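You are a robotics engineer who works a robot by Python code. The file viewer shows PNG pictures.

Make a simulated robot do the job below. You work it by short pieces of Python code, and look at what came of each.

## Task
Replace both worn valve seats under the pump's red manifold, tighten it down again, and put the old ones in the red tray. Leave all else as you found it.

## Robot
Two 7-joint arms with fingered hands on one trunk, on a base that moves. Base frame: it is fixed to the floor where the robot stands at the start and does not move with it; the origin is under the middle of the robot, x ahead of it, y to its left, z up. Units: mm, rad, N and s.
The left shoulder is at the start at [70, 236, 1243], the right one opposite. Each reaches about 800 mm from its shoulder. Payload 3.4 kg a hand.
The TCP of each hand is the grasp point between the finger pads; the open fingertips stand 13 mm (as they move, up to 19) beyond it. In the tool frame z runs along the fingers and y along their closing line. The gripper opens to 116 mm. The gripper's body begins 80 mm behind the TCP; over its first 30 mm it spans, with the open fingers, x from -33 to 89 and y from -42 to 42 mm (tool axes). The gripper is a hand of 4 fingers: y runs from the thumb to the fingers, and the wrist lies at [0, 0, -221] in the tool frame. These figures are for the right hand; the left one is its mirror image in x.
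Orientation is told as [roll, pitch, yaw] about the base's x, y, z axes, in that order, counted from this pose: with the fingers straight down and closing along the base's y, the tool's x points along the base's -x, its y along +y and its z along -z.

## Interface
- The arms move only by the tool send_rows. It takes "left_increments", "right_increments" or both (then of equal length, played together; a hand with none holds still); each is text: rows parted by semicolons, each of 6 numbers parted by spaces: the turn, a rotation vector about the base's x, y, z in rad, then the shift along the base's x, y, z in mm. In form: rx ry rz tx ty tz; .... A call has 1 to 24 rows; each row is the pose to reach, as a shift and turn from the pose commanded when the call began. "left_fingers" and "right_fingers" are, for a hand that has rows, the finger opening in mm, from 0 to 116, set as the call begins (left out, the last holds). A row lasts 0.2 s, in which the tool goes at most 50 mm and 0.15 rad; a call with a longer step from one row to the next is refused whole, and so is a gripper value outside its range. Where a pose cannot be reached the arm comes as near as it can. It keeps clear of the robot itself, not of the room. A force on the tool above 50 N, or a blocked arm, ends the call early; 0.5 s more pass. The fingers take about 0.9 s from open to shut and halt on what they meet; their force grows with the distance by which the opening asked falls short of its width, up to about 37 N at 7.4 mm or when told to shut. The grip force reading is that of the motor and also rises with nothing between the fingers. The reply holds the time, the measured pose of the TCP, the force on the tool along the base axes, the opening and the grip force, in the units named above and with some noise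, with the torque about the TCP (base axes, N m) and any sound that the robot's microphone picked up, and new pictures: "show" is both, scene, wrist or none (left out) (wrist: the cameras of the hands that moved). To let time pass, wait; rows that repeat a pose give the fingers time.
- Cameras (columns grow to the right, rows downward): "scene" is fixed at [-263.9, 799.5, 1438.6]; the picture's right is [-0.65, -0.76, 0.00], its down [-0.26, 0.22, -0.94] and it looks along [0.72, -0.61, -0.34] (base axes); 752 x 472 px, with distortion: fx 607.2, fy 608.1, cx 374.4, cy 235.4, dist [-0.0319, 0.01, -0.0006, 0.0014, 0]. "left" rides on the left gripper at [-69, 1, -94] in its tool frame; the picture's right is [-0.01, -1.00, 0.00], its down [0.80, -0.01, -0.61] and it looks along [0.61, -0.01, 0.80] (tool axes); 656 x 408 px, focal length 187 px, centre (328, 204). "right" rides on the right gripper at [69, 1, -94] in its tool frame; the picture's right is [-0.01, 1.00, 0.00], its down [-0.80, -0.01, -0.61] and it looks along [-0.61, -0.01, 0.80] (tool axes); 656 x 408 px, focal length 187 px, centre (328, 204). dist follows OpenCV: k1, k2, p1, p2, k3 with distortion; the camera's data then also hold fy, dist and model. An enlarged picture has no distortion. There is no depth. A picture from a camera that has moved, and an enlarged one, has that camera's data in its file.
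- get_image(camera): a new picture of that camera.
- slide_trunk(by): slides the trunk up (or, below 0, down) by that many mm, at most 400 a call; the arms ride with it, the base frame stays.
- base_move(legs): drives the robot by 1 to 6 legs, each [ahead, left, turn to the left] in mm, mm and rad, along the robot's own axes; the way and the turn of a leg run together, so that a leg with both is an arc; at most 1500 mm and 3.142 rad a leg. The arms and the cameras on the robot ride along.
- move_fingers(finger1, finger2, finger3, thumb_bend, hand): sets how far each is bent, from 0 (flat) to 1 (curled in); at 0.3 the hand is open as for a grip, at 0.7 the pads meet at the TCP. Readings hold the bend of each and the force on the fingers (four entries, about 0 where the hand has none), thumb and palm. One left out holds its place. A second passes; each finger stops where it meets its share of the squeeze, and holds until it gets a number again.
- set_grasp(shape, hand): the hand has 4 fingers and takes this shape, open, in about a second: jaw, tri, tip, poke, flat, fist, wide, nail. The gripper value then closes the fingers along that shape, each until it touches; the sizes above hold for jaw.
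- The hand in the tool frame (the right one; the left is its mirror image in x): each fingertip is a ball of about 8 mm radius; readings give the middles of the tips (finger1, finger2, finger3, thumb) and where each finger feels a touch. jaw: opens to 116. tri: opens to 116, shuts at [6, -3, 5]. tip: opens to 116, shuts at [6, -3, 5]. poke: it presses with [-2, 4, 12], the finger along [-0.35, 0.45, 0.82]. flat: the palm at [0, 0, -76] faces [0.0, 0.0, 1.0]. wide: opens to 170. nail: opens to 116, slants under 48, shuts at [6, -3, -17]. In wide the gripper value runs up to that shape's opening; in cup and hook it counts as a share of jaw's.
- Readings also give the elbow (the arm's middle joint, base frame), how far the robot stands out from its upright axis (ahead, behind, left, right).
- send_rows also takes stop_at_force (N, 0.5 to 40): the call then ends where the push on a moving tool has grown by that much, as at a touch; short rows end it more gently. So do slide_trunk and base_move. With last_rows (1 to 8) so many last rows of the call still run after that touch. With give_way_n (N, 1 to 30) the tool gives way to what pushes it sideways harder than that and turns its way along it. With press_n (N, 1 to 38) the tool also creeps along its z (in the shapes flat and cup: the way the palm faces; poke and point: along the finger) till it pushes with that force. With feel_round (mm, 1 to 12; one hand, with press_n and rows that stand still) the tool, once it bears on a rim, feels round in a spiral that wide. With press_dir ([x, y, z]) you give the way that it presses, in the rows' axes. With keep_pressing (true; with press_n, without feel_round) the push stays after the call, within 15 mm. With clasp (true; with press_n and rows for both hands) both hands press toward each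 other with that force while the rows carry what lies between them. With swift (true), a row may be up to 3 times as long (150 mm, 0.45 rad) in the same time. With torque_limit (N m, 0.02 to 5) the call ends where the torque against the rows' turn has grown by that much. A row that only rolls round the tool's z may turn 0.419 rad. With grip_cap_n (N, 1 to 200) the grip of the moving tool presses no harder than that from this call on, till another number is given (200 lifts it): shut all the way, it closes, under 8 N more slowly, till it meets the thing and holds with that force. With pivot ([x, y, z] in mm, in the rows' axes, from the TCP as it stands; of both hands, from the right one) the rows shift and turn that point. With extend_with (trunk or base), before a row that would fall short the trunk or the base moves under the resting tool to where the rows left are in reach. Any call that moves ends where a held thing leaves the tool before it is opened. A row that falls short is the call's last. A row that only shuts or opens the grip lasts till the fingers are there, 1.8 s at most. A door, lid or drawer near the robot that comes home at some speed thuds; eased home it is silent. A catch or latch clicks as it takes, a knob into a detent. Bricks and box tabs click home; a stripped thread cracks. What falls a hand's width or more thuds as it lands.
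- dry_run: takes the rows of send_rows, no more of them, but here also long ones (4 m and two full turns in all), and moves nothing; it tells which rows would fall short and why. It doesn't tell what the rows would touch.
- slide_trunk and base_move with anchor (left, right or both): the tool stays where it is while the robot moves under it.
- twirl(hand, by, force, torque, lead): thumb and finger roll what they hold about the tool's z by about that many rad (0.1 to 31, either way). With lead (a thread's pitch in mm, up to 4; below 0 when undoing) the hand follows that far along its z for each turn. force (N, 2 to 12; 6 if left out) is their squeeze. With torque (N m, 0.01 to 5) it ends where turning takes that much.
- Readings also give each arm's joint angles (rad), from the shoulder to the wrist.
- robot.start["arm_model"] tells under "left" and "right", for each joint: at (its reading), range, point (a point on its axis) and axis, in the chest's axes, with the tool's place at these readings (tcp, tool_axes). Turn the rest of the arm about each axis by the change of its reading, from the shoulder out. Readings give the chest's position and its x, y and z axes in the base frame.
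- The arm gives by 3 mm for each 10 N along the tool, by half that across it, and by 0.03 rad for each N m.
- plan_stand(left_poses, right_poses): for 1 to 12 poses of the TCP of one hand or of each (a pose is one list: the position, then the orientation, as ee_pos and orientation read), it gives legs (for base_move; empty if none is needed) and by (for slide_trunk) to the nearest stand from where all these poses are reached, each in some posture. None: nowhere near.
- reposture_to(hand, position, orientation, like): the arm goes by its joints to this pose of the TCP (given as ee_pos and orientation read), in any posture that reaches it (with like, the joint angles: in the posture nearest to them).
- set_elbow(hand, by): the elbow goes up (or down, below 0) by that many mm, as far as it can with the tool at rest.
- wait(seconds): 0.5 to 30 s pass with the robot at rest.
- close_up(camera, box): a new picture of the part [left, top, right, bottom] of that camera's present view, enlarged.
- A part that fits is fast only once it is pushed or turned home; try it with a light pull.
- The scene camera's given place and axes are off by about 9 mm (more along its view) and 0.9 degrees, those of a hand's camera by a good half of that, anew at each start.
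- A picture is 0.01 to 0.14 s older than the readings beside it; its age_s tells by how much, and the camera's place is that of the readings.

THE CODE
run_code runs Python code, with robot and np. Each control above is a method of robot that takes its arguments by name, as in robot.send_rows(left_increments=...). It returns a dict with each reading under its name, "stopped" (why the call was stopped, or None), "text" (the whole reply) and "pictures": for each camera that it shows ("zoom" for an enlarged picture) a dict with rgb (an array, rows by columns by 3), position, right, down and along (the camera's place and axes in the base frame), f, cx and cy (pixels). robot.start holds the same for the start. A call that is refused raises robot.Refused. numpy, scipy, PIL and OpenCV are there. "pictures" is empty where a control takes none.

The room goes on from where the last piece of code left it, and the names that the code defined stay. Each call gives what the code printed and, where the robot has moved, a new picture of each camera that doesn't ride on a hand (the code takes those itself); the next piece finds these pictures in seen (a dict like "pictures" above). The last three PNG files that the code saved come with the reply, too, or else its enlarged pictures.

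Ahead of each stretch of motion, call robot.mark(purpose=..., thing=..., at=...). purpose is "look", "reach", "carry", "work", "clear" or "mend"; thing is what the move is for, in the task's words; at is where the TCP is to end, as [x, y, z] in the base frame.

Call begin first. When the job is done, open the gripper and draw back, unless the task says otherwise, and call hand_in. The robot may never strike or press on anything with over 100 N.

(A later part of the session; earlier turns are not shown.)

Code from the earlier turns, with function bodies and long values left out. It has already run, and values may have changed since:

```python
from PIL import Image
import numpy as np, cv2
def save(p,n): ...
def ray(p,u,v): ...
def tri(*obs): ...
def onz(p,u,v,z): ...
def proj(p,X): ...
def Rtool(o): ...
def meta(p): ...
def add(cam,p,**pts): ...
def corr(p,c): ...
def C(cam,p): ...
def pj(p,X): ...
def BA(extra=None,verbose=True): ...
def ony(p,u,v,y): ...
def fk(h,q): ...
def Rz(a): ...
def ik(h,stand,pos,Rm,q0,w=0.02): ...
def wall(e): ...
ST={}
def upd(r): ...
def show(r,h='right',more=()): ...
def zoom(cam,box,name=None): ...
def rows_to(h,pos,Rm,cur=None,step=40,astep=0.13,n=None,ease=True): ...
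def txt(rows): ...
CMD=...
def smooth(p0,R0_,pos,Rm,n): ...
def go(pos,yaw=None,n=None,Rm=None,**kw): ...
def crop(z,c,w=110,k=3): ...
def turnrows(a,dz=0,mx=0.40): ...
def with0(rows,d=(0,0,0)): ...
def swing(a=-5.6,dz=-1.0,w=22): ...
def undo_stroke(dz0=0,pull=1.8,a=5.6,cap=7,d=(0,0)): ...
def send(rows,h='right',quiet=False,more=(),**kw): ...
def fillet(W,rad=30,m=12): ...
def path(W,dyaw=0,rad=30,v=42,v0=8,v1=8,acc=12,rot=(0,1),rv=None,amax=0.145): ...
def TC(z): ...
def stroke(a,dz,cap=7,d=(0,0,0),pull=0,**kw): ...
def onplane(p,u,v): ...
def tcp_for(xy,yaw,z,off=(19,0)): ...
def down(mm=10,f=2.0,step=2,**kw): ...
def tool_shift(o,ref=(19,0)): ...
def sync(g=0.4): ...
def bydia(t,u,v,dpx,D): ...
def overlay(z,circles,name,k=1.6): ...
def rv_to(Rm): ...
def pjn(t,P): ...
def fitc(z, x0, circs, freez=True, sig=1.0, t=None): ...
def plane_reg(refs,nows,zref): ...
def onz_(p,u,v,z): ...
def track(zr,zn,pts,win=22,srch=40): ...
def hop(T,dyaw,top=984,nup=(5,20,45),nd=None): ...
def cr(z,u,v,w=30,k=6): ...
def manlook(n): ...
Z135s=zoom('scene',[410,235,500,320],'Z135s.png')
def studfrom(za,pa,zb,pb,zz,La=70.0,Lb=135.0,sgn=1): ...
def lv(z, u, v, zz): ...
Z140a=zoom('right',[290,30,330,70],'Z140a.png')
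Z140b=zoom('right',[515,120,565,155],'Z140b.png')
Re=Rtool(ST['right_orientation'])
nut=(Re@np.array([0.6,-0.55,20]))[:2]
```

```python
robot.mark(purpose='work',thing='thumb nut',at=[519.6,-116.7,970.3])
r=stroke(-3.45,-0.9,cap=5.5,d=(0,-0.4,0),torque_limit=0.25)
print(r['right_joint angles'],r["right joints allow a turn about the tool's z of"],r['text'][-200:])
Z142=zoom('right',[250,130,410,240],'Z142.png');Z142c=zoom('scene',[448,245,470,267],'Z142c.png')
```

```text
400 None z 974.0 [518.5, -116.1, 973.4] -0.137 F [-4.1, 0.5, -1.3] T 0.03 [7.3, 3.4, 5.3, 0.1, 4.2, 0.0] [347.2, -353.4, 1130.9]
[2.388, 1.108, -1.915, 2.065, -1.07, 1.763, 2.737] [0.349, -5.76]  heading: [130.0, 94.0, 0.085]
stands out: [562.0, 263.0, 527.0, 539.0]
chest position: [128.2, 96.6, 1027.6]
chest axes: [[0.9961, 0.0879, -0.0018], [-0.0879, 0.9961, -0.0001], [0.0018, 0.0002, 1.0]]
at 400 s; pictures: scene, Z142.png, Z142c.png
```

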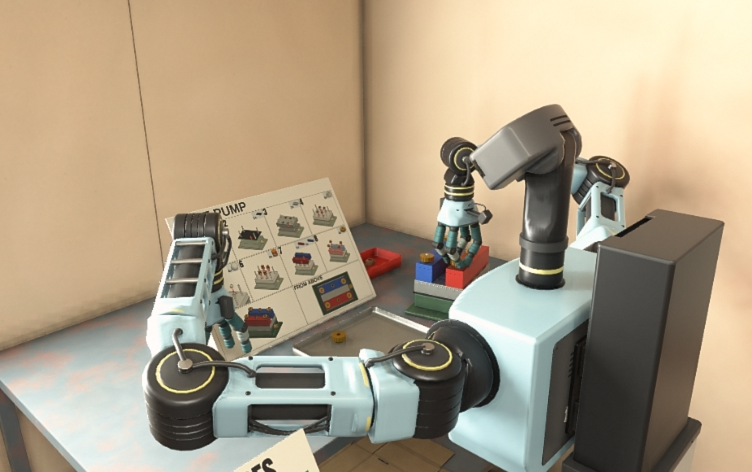

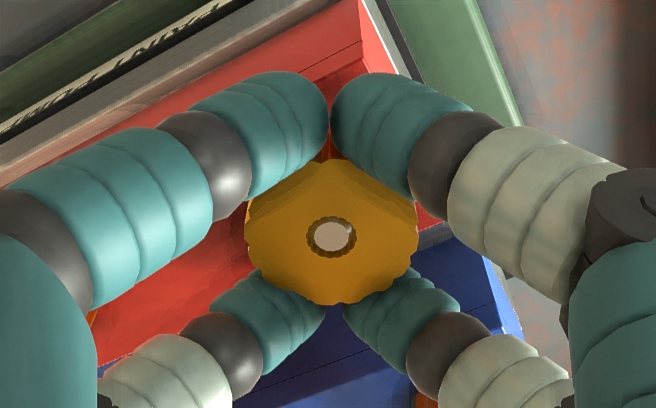

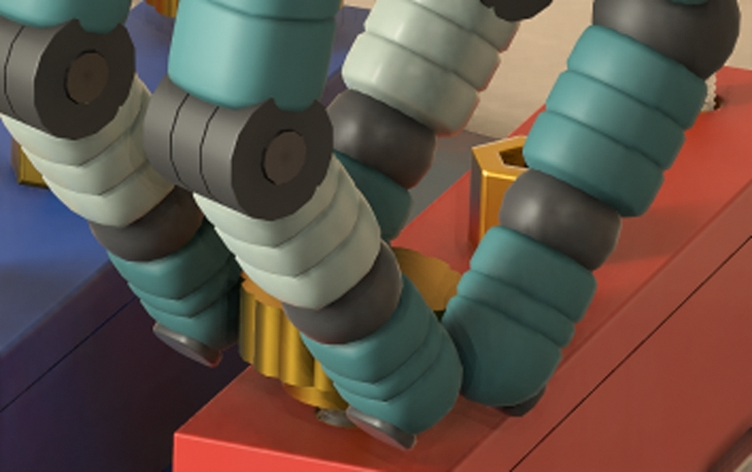

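```python
def swing2(a=5.6,d=(0,0,0),w=22):
    rw=with0(turnrows(a,0))
    for i,x in enumerate(rw): x[3:]+=np.array(d)*min(1,i/4)
    r=send(rw,right_fingers=w,quiet=True);print('swing',r['stopped'],r['right_ee_pos'],r['right_finger forces'],r['right_joint angles'][6]);return r
r=swing2(5.55,(-0.7,0,0.2))
Z143=zoom('right',[250,130,410,240],'Z143.png');Z143c=zoom('scene',[448,245,470,267],'Z143c.png')
if max(r['right_finger forces'])<1:
    r=stroke(-5.55,-1.1,cap=5.5,torque_limit=0.25)
    Z144=zoom('right',[250,130,410,240],'Z144.png')
```

```text
swing None [519.8, -116.8, 974.1] [0.0, 0.0, 0.0, 0.1, 0.1, 0.0] -2.742
409 None z 973.1 [518.7, -117.9, 973.2] -0.136 F [-0.6, 0.8, 0.9] T 0.05 [9.6, 4.4, 8.4, 0.0, 3.5, 0.0] [345.5, -356.3, 1126.6]
at 409 s; pictures: scene, Z143.png, Z143c.png, Z144.png
```

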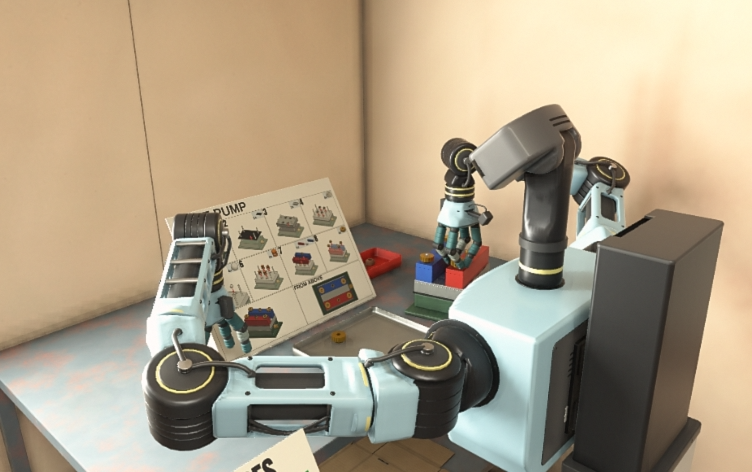

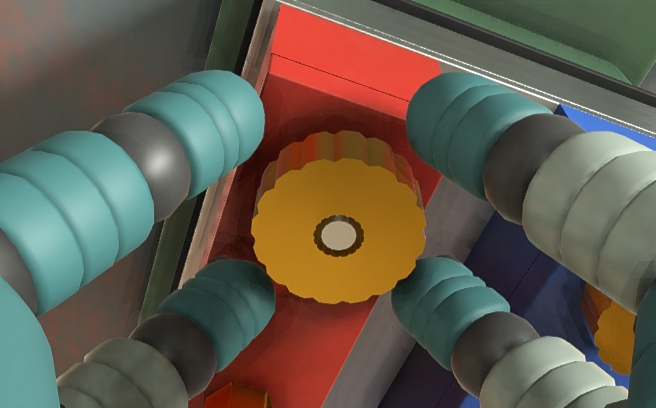

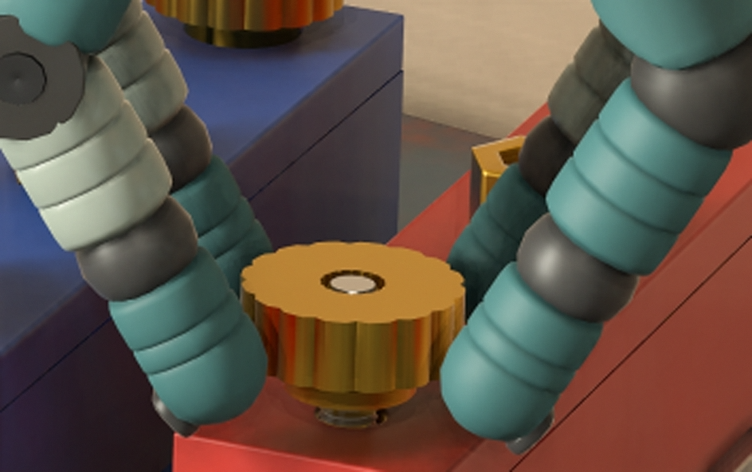

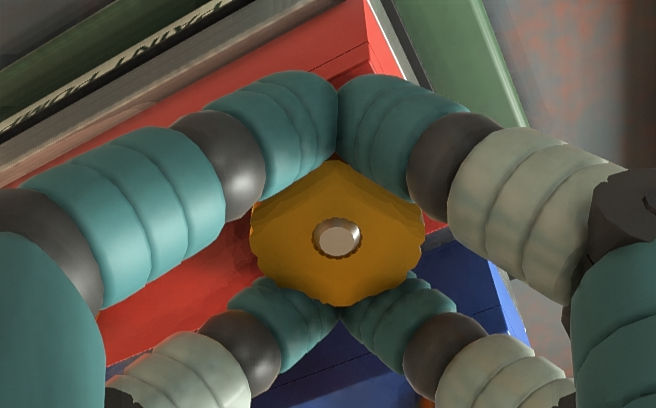

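```python
for i in range(2):
    r=swing2(5.55,(0.15,0,0))
    if r['stopped'] or max(r['right_finger forces'])>1: break
    Zc=zoom('scene',[448,245,470,267],f'Z145c{i}.png')
    r=stroke(-5.55,-1.1,cap=5.5,torque_limit=0.25)
    if r['stopped']: break
Z146=zoom('right',[250,130,410,240],'Z146.png')
```

```text
swing None [518.9, -116.1, 973.0] [0.0, 0.1, 0.1, 0.1, 0.1, 0.0] -2.745
418 None z 972.0 [519.4, -116.9, 971.4] -0.132 F [1.2, -0.6, 0.5] T 0.05 [4.4, 6.7, 5.7, 0.0, 6.1, 0.1] [343.0, -354.7, 1122.4]
swing None [518.5, -115.8, 972.7] [0.0, 0.0, 0.0, 0.0, 0.0, 0.0] -2.737
427 None z 970.9 [518.2, -116.4, 972.0] -0.134 F [0.9, -0.5, 0.1] T 0.06 [4.7, 4.6, 5.6, 0.0, 3.9, 0.0] [345.0, -355.6, 1126.4]
at 427 s; pictures: scene, Z145c0.png, Z145c1.png, Z146.png
```

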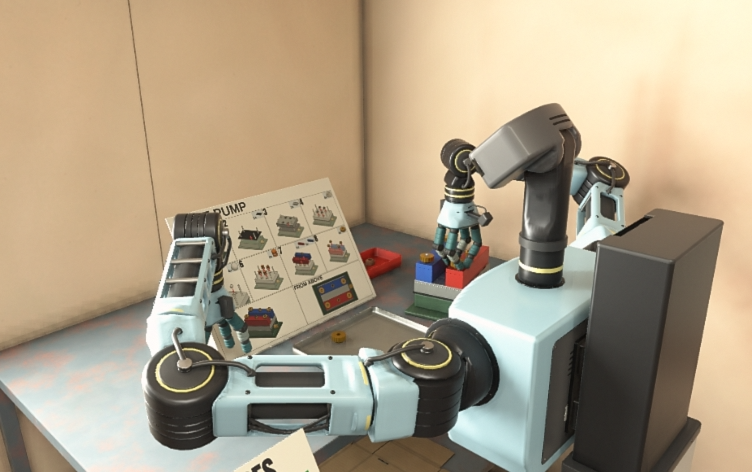

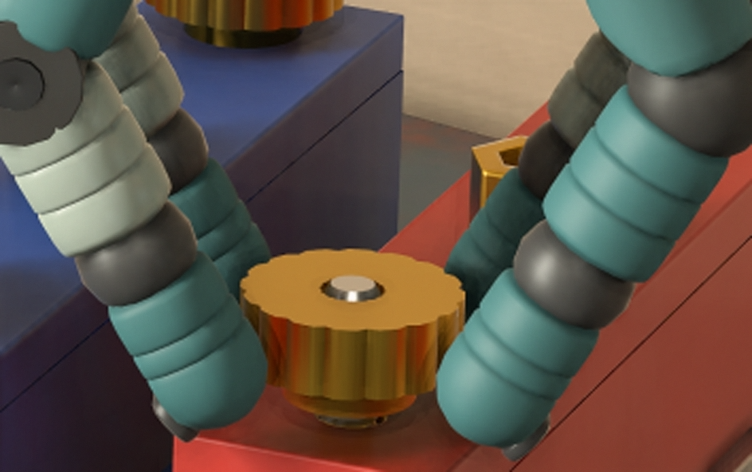

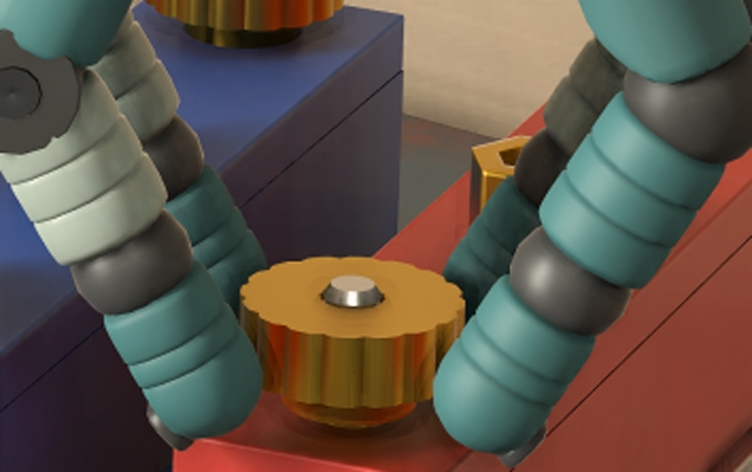

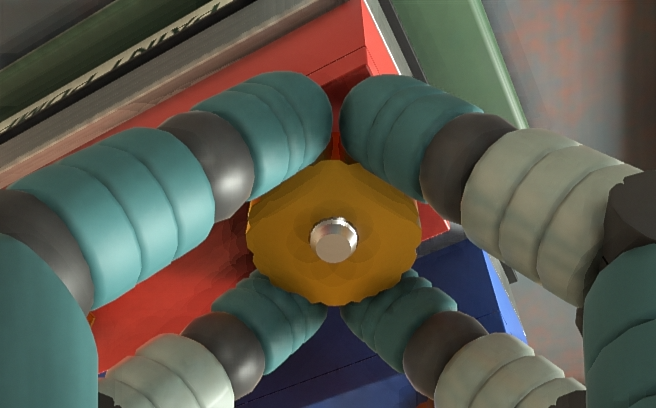

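```python
r=swing2(5.55,(0.1,0,0))
Zc=zoom('scene',[448,245,470,267],'Z147c.png')
if not r['stopped'] and max(r['right_finger forces'])<1:
    r=stroke(-5.55,-1.1,cap=7,torque_limit=0.2)
    print(r['right_joint angles'])
Z148=zoom('right',[250,130,410,240],'Z148.png');Z148c=zoom('scene',[448,245,470,267],'Z148c.png')
```

```text
swing None [519.6, -117.9, 970.0] [0.0, 0.0, 0.0, 0.0, 0.0, 0.1] -2.744
435 None z 969.8 [519.7, -115.2, 968.6] -0.135 F [-2.2, 2.4, 1.0] T 0.03 [12.2, 9.8, 10.5, 0.0, 6.8, 0.0] [340.6, -357.5, 1119.3]
[2.368, 1.122, -1.899, 2.079, -1.084, 1.758, 2.742]
at 435 s; pictures: scene, Z147c.png, Z148.png, Z148c.png
```

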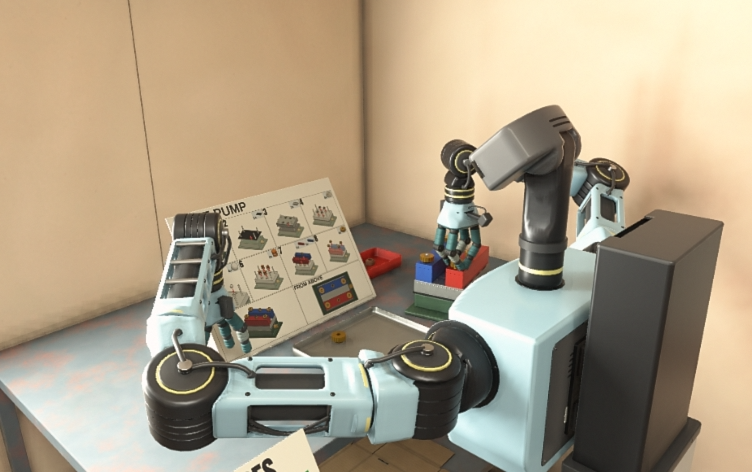

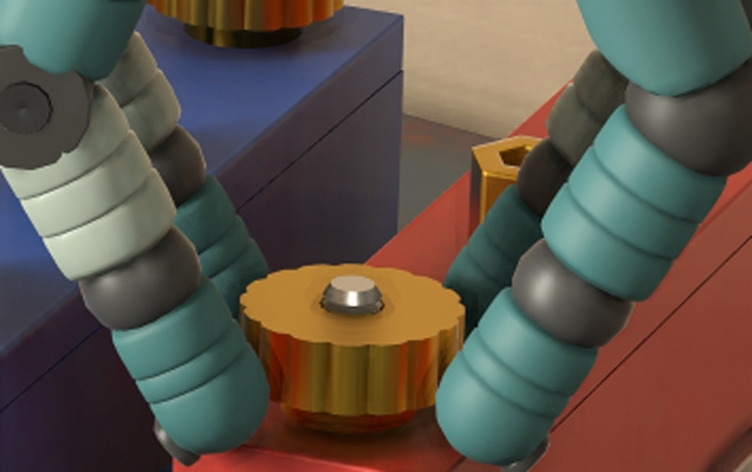

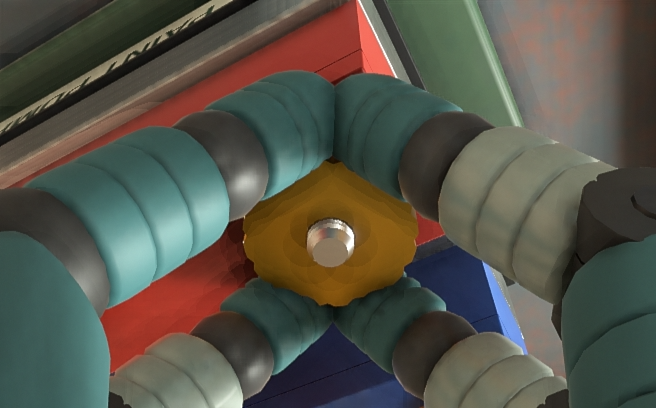

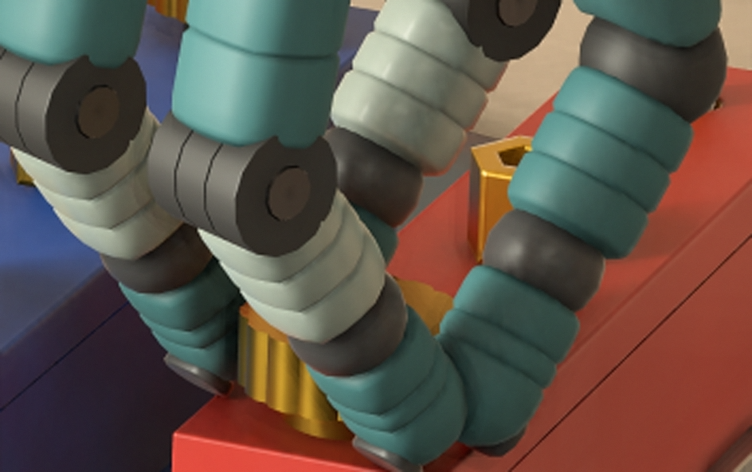

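```python
r=swing2(2.42,(-0.3,0.2,0.6))
Zc=zoom('scene',[448,245,470,267],'Z149c.png');Z149=zoom('right',[250,130,410,240],'Z149.png')
```

```text
swing None [518.7, -115.1, 970.6] [0.0, 0.1, 0.0, 0.1, 0.0, 0.0] 0.356
at 438 s; pictures: scene, Z149c.png, Z149.png
```

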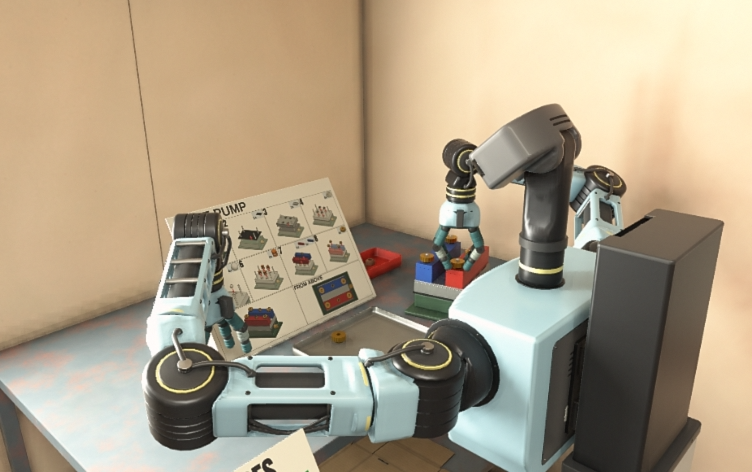

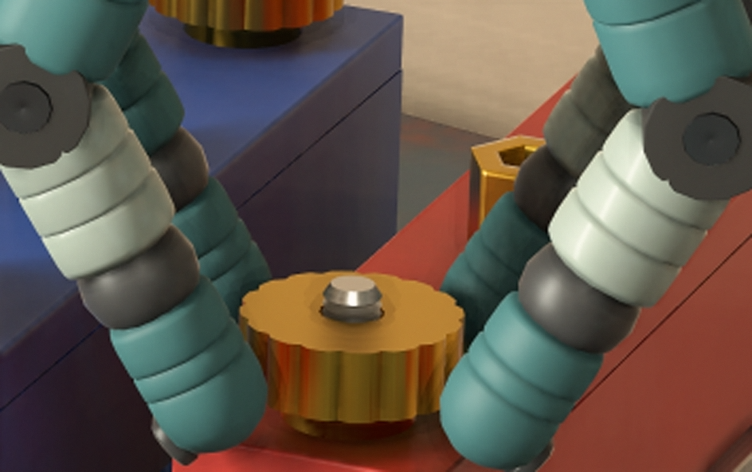

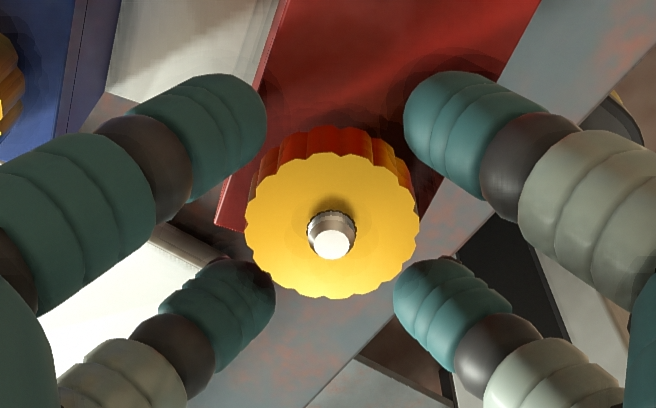

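```python
Zb=zoom('scene',[416,242,438,264],'Z149blue.png')
rw=[np.zeros(6)]+[np.r_[0,0,-a,0,0,-0.2*a] for a in np.arange(0.16,2.41,0.16)]
r=send(rw,right_fingers=0,grip_cap_n=8,torque_limit=0.25,more=('finger forces','joint angles'))
Z150=zoom('right',[250,130,410,240],'Z150.png');Z150c=zoom('scene',[448,245,470,267],'Z150c.png')
```

```text
clock=442.9; stopped=stopped in row 16 (right hand): the torque grew by the amount asked; the commanded pose is now the measured one; ee_pos=[518.0, -120.9, 970.4]; orientation=[-0.016, -0.001, -0.116]; contact_force=[-2.2, -3.0, -0.3]; wrist_torque=[0.01, -0.02, 0.04]; grip_width=0.0; gripper_force=6.2; finger forces=[0.1, 0.0, 0.1, 0.0, 0.1, 0.0]; joint angles=[2.374, 1.126, -1.902, 2.08, -1.093, 1.772, 2.717]
   >> ['stopped in row 16 (right hand): the torque grew by the amount asked; the commanded pose is now the measured one']
at 443 s; pictures: scene, Z149blue.png, Z150.png, Z150c.png
```

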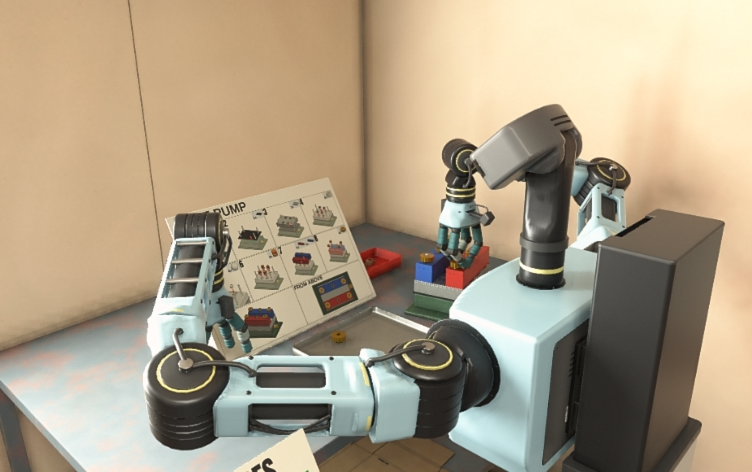

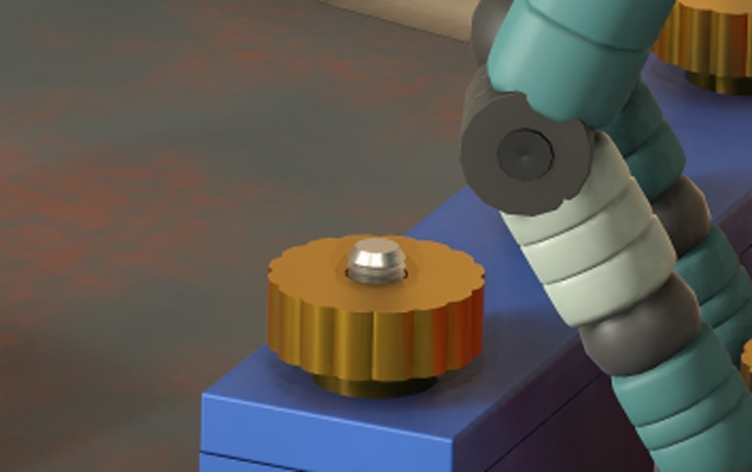

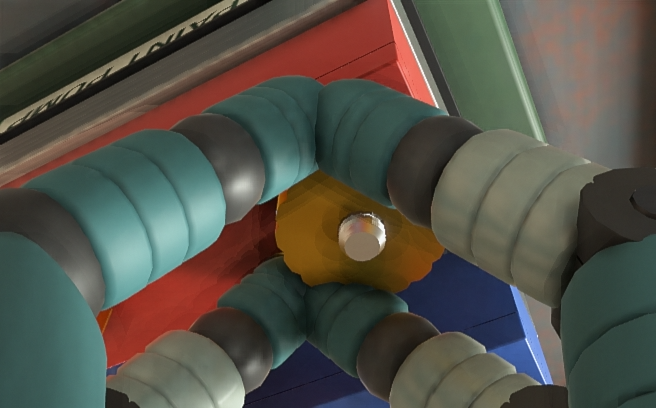

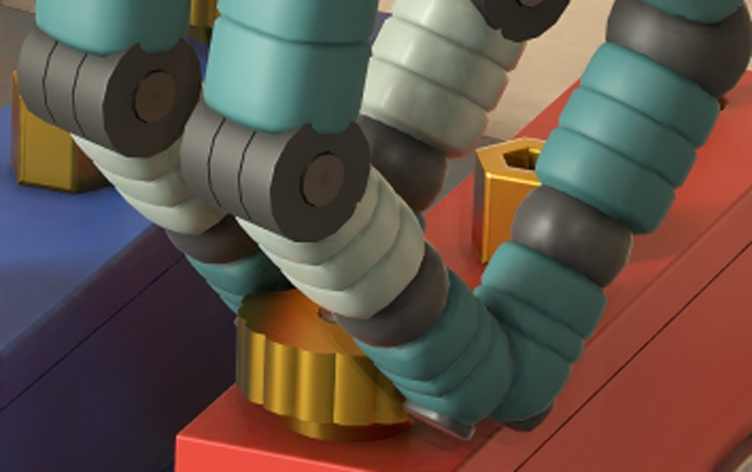

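```python
robot.mark(purpose='mend',thing='thumb nut',at=[518.8,-116.5,970.6])
r=send([np.r_[0,0,0,0.3,2.0,0.1],np.r_[0,0,0,0.6,3.8,0.2],np.r_[0,0,0,0.6,3.8,0.2]],right_fingers=22,more=('finger forces',))
Z151=zoom('right',[250,130,410,240],'Z151.png');Z151c=zoom('scene',[448,245,470,267],'Z151c.png')
```

```text
clock=444.9; stopped=None; ee_pos=[519.6, -119.5, 970.9]; orientation=[-0.011, 0.001, -0.116]; contact_force=[-0.7, 1.5, -0.1]; wrist_torque=[-0.01, -0.02, 0.0]; grip_width=22.9; gripper_force=0.0; finger forces=[0.0, 0.1, 0.0, 0.1, 0.0, 0.1]
at 445 s; pictures: scene, Z151.png, Z151c.png
```

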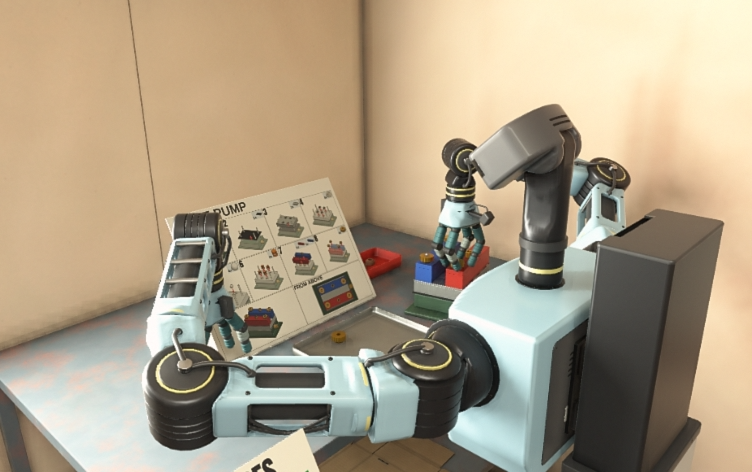

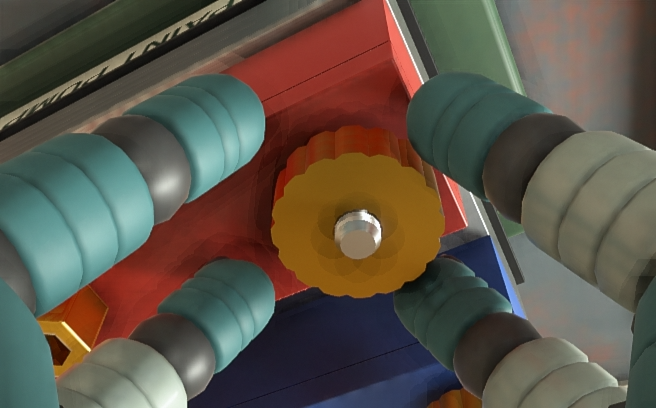

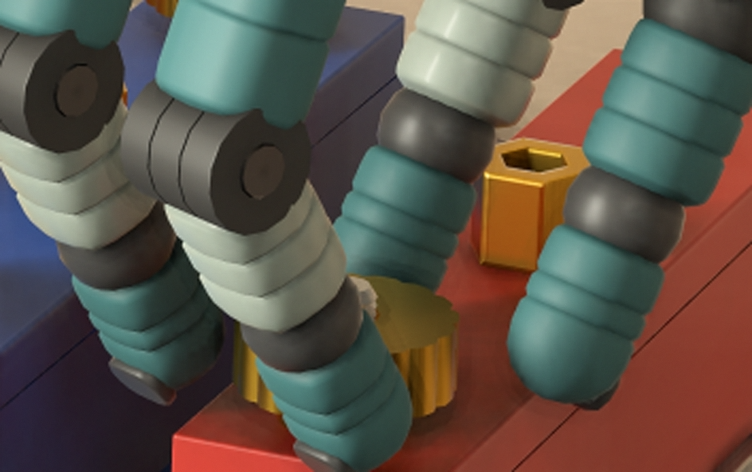

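```python
Z152s=zoom('scene',[410,235,500,320],'Z152s.png')
A=Z135s['rgb'].astype(float);B=Z152s['rgb'].astype(float)
Image.fromarray(np.dstack([A.mean(2),B.mean(2),B.mean(2)]).astype(np.uint8)).save('d.png')
Z152w=zoom('right',[100,0,560,280],'Z152w.png')
```

```text
at 445 s; pictures: Z152s.png, d.png, Z152w.png
```

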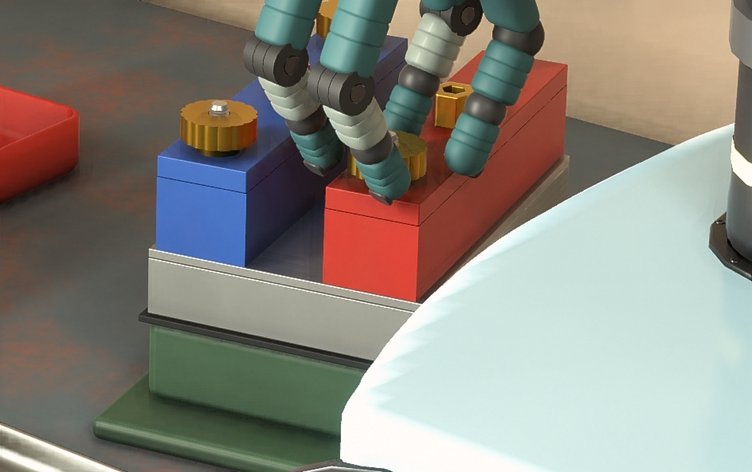

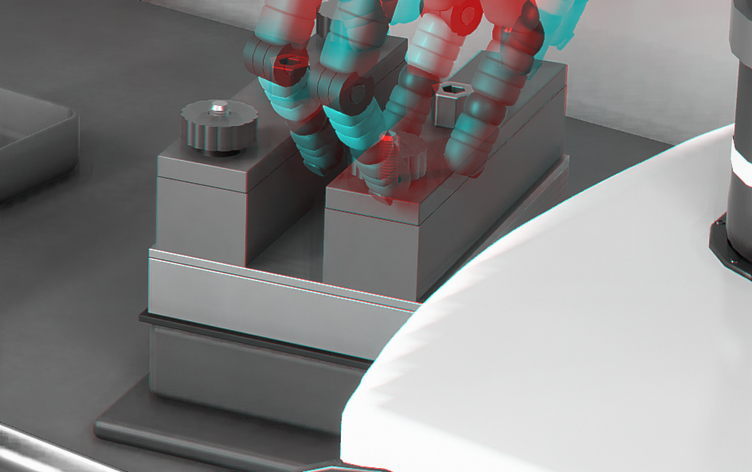

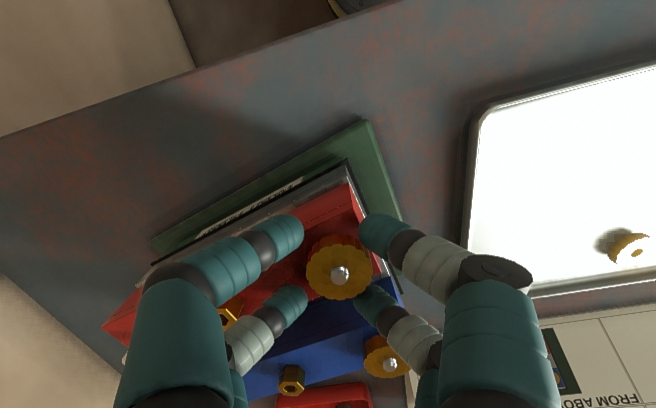

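```python
t=TC(Z151);o=onz_(t,358,228,4.8);print(o,CMD['right'][0])
d=CMD['right'][1]@np.array([o[0]-0.5,o[1]-0.6,0]);print(d)
rw=[np.r_[0,0,0.05,d[:2]*0.6,0],np.r_[0,0,0.18,d[:2],0]]
for a in turnrows(2.2): rw.append(np.r_[0,0,0.18+a[2],d[:2],0])
r=send(rw,right_fingers=26,more=('finger forces',))
Z153=zoom('right',[250,130,410,240],'Z153.png');Z153c=zoom('scene',[448,245,470,267],'Z153c.png')
```

```text
[2.2694184  4.20170532 4.8       ] [ 518.6 -117.1  970.6]
[-1.34066087  3.78182806 -0.05939422]
clock=447.9; stopped=None; ee_pos=[518.1, -113.1, 971.1]; orientation=[-0.016, -0.007, 2.264]; contact_force=[-0.1, -0.8, -0.3]; wrist_torque=[0.0, 0.0, 0.0]; grip_width=26.1; gripper_force=0.1; finger forces=[0.1, 0.1, 0.0, 0.1, 0.0, 0.0]
at 448 s; pictures: scene, Z153.png, Z153c.png
```

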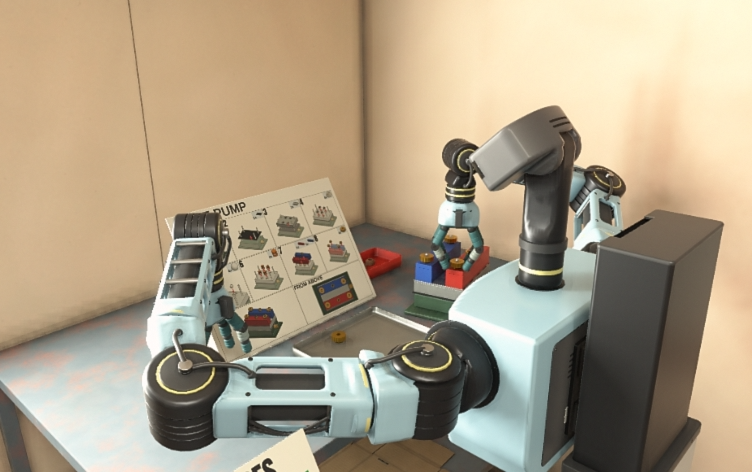

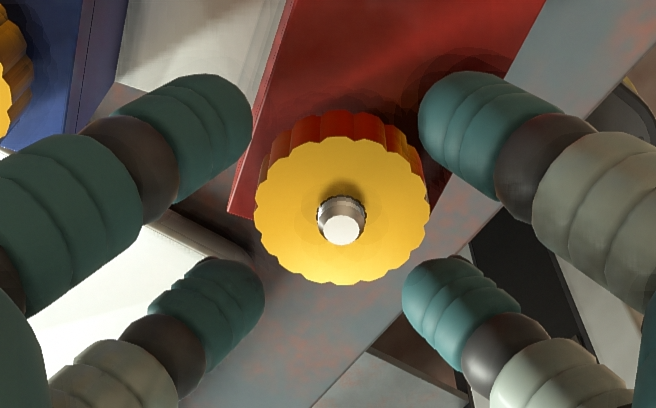

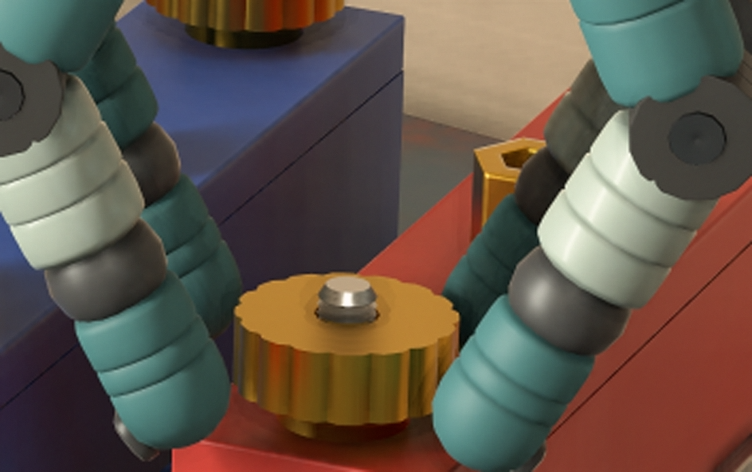

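```python
t=TC(Z153);o=onz_(t,342,213.5,5.0);print(o)
d=tool_shift(o[:2],(19.2,0));print(d)
robot.mark(purpose='work',thing='thumb nut',at=list(CMD['right'][0]+d))
r=send([np.r_[0,0,0,d[:2]*k,0] for k in (0.02,0.25,0.65,0.93,1)],right_fingers=40,more=('finger forces',))
Z154=zoom('right',[250,110,410,240],'Z154.png')
```

```text
[5.05286345 1.44928177 5.        ]
[-10.1547464    9.95605012  -0.00904037]
clock=449.4; stopped=None; ee_pos=[509.7, -103.5, 971.8]; orientation=[-0.018, -0.005, 2.264]; contact_force=[0.2, -0.3, 0.3]; wrist_torque=[0.02, 0.0, 0.02]; grip_width=39.7; gripper_force=0.0; finger forces=[0.0, 0.0, 0.0, 0.0, 0.0, 0.0]
at 449 s; pictures: scene, Z154.png
```

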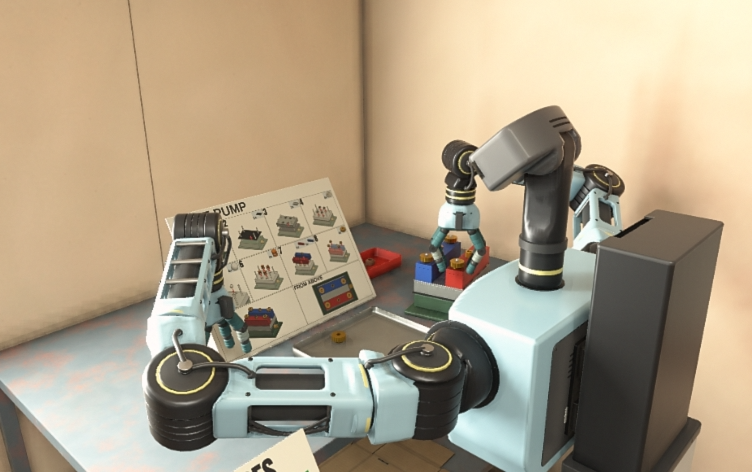

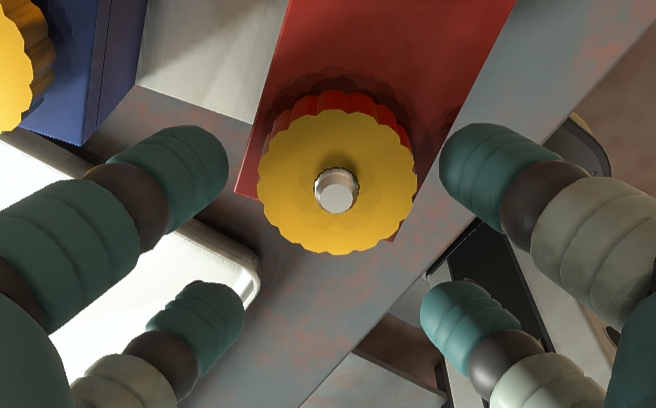

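```python
t=TC(Z154);o=onz_(t,337,184.5,5.3);print(o)
d=tool_shift(o[:2],(19.2,0))*0.6;print(d)
r=send([np.r_[0,0,0,d[:2],-0.7]]*5,right_fingers=0,grip_cap_n=18,more=('finger forces',))
Z155=zoom('right',[250,110,410,240],'Z155.png')
```

```text
[17.74709211  0.74263368  5.3       ]
[-0.89975096  0.38586223 -0.00625723]
clock=451.0; stopped=None; ee_pos=[511.6, -105.0, 971.7]; orientation=[-0.015, -0.001, 2.264]; contact_force=[7.4, -5.3, 4.5]; wrist_torque=[0.03, 0.16, 0.06]; grip_width=8.6; gripper_force=0.1; finger forces=[0.1, 0.1, 0.0, 0.0, 0.0, 0.0]
at 451 s; pictures: scene, Z155.png
```

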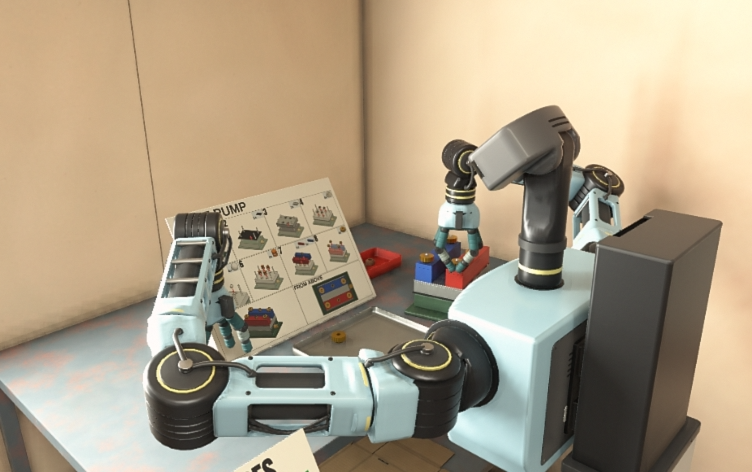

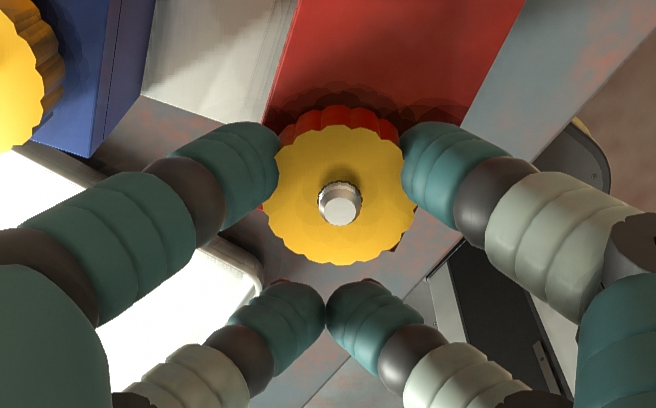

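```python
r=robot.get_image(camera='right');print(r['text'][:1800])
t=TC(Z155);print(onz_(t,340,196,5.3))
```

```text
taken
[15.36761434  1.33467612  5.3       ]
at 455 s; pictures: none, as the robot has not moved
```

```python
Z156=zoom('right',[250,110,410,240],'Z156.png')
r=robot.wait(seconds=0.5);upd(r);print([l for l in r['text'].split('\n') if l.startswith('right')])
Z157=zoom('right',[250,110,410,240],'Z157.png');Z157c=zoom('scene',[443,240,475,272],'Z157c.png')
```

```text
['right_ee_pos: [511.3, -105.9, 973.4]', 'right_orientation: [-0.023, 0.002, 2.264]', 'right_contact_force: [9.6, -6.4, 3.6]', 'right_mean force: [11.25, -8.01, 7.43]', 'right_wrist_torque: [-0.01, 0.18, 0.05]', 'right_grip_width: 10.2', 'right_gripper_force: 17.8', 'right_shape: jaw', 'right_bend: [0.65, 0.76, 0.68, 0.65]', 'right_finger forces: [16.6, 0.0, 0.0, 0.0, 14.6, 0.0]', 'right_fingertips: [[19.0, 15.4, 3.7], [-18.8, -3.0, -0.6], [-19.2, -9.2, 6.0], [19.7, -13.9, 4.6]]', 'right_touch: [[17.6, 13.7, 3.7], -, -, [18.9, -11.6, 3.6]]', 'right_joint angles: [2.217, 1.131, -1.691, 2.119, -1.103, 1.799, 0.421]', 'right_elbow: [351.4, -357.1, 1109.2]']
at 461 s; pictures: scene, Z156.png, Z157.png, Z157c.png
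```

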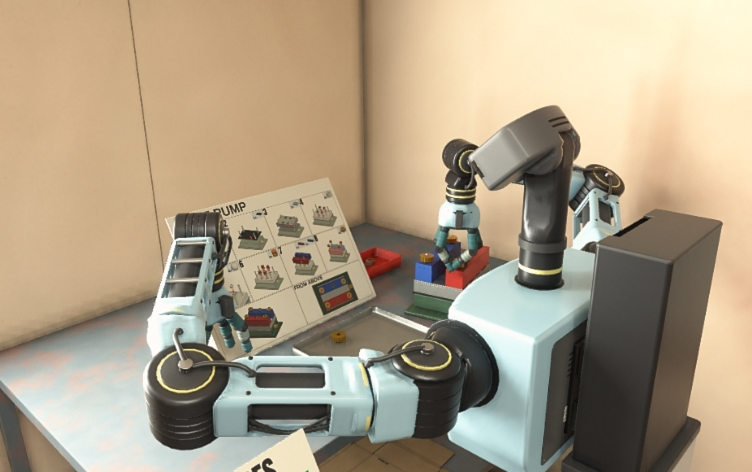

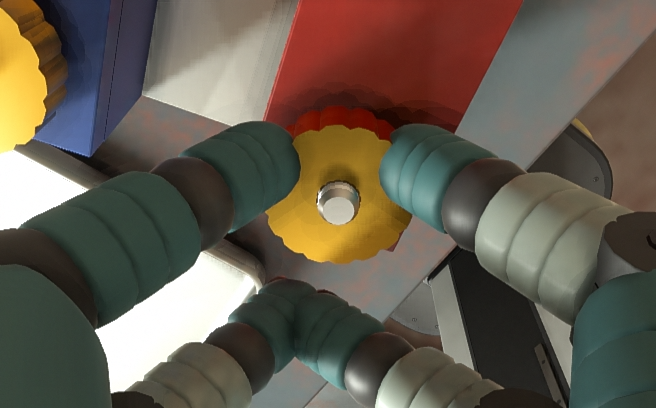

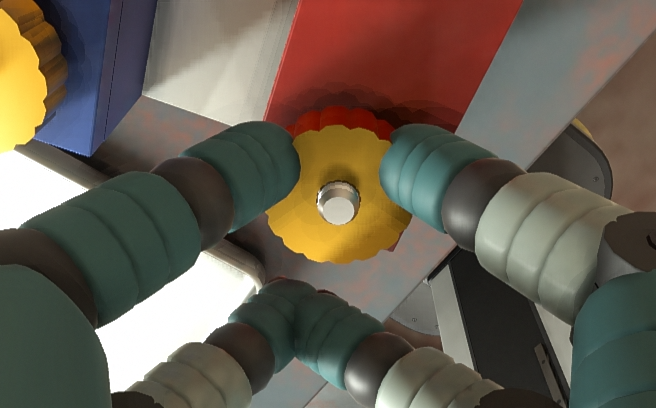

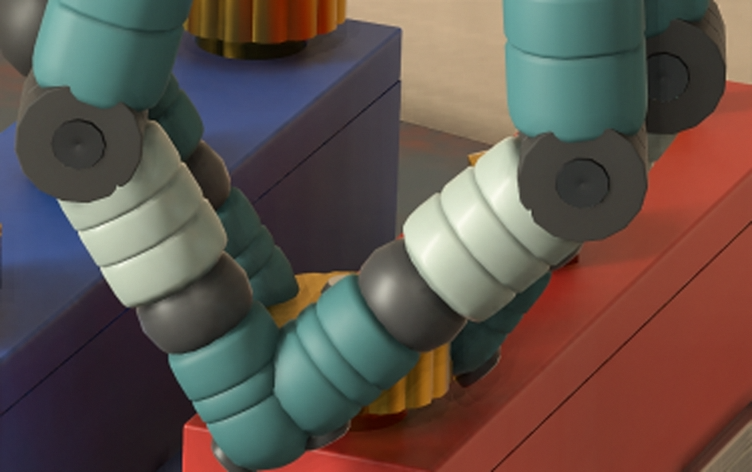

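```python
robot.mark(purpose='mend',thing='thumb nut',at=[519,-115.5,970.3])
print(CMD['right'][0])
d=CMD['right'][1]@np.array([17.3,0.3,0]);print(d)
r=send([np.zeros(6)]+[np.r_[0,0,0,d[:2]*k,0] for k in (0.1,0.45,0.85,1)],right_fingers=36,more=('finger forces',))
Z158=zoom('right',[250,130,410,240],'Z158.png');Z158c=zoom('scene',[448,245,470,267],'Z158c.png')
```

```text
[ 506.20484176 -102.9762596   969.9       ]
[ 10.82404196 -13.49887504  -0.02209979]
clock=463.7; stopped=None; ee_pos=[518.3, -115.7, 970.5]; orientation=[-0.019, -0.005, 2.268]; contact_force=[-0.6, 0.0, 0.8]; wrist_torque=[0.0, 0.0, 0.03]; grip_width=37.2; gripper_force=0.0; finger forces=[0.1, 0.0, 0.0, 0.1, 0.1, 0.1]
at 464 s; pictures: scene, Z158.png, Z158c.png
```

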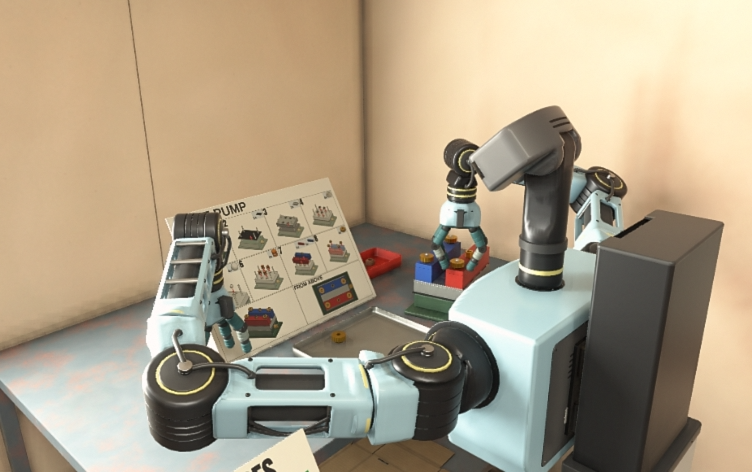

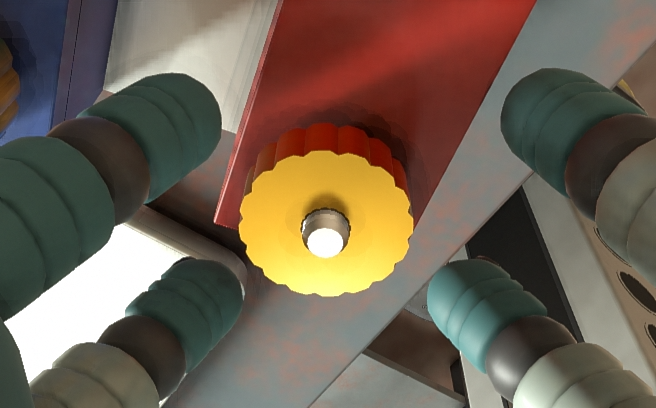

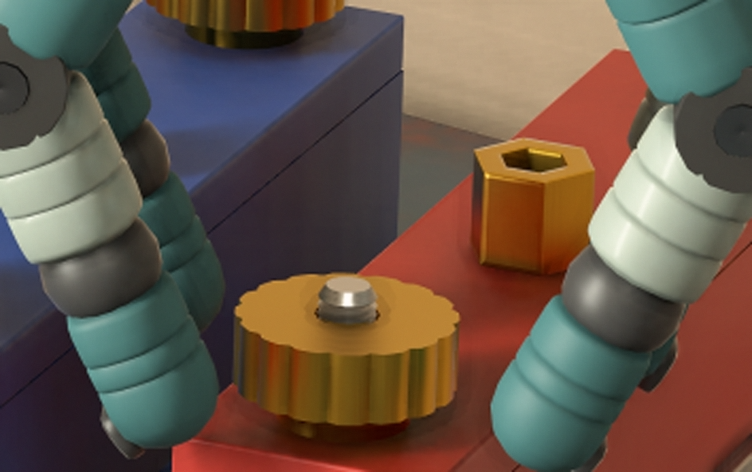

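```python
print(ST['right_bend'],ST['right_fingertips'])
t=TC(Z158);o=onz_(t,326,229,4.6);print(o)
d=CMD['right'][1]@np.array([o[0]-0.6,o[1],0])*0.6
robot.mark(purpose='work',thing='thumb nut',at=[519,-115.8,970.3])
r=send([np.r_[0,0,0,d[:2],0]]*5,right_fingers=1.0,grip_cap_n=10,more=('finger forces','fingertips'))
Z159=zoom('right',[250,130,410,240],'Z159.png')
```

```text
[0.54, 0.58, 0.58, 0.57] [[18.7, 30.4, 5.9], [-19.0, 26.0, 4.7], [-18.4, -26.2, 5.0], [19.2, -25.8, 4.4]]
[ 2.2062531  -1.22798856  4.6       ]
clock=465.3; stopped=None; ee_pos=[519.4, -116.5, 970.7]; orientation=[-0.019, -0.007, 2.269]; contact_force=[-1.0, 1.0, 1.5]; wrist_torque=[-0.11, -0.15, 0.0]; grip_width=0.0; gripper_force=3.2; finger forces=[0.0, 0.2, 0.1, 0.0, 0.7, 0.0]; fingertips=[[18.3, 8.2, 5.3], [-18.9, 8.8, 4.8], [-18.9, -8.9, 4.7], [18.8, -6.6, 4.8]]
at 465 s; pictures: scene, Z159.png
```

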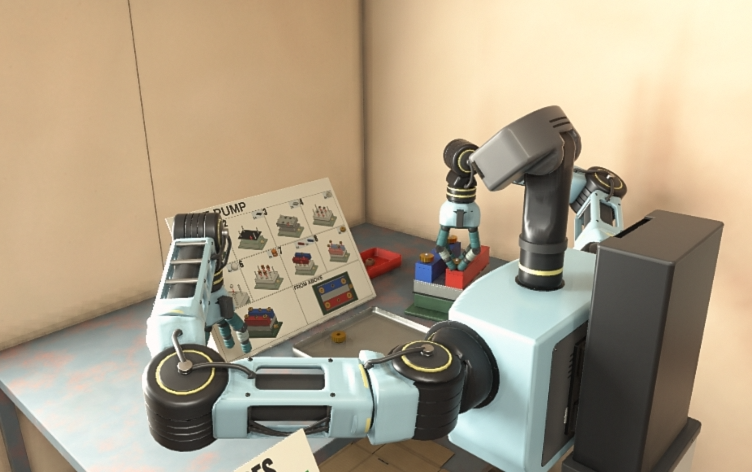

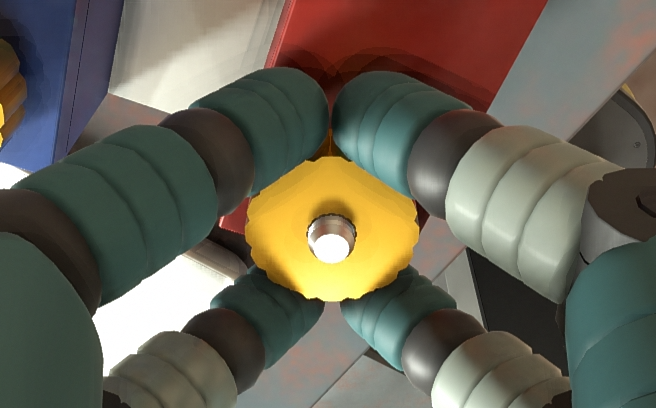

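```python
rw=[np.r_[0,0,-a,0,0,0] for a in np.arange(0.05,0.61,0.05)]
r=send(rw,torque_limit=0.3,more=('finger forces','fingertips','touch'))
Z160=zoom('right',[250,130,410,240],'Z160.png');Z160c=zoom('scene',[448,245,470,267],'Z160c.png')
```

```text
clock=468.0; stopped=stopped in row 11 (right hand): the torque grew by the amount asked; the commanded pose is now the measured one; ee_pos=[519.1, -115.4, 970.8]; orientation=[-0.009, 0.001, 1.83]; contact_force=[-1.8, 1.8, 0.0]; wrist_torque=[0.02, 0.02, 0.11]; grip_width=0.0; gripper_force=9.8; finger forces=[26.3, 24.3, 0.0, 0.0, 0.0, 0.0]; fingertips=[[19.5, 2.4, 1.8], [-19.1, 5.3, 3.5], [-19.0, -2.1, 2.6], [20.1, -4.7, 4.3]]; touch=[[14.7, 4.4, 1.9], [-16.0, 3.1, 3.2], None, None]
   >> ['stopped in row 11 (right hand): the torque grew by the amount asked; the commanded pose is now the measured one']
at 468 s; pictures: scene, Z160.png, Z160c.png
```

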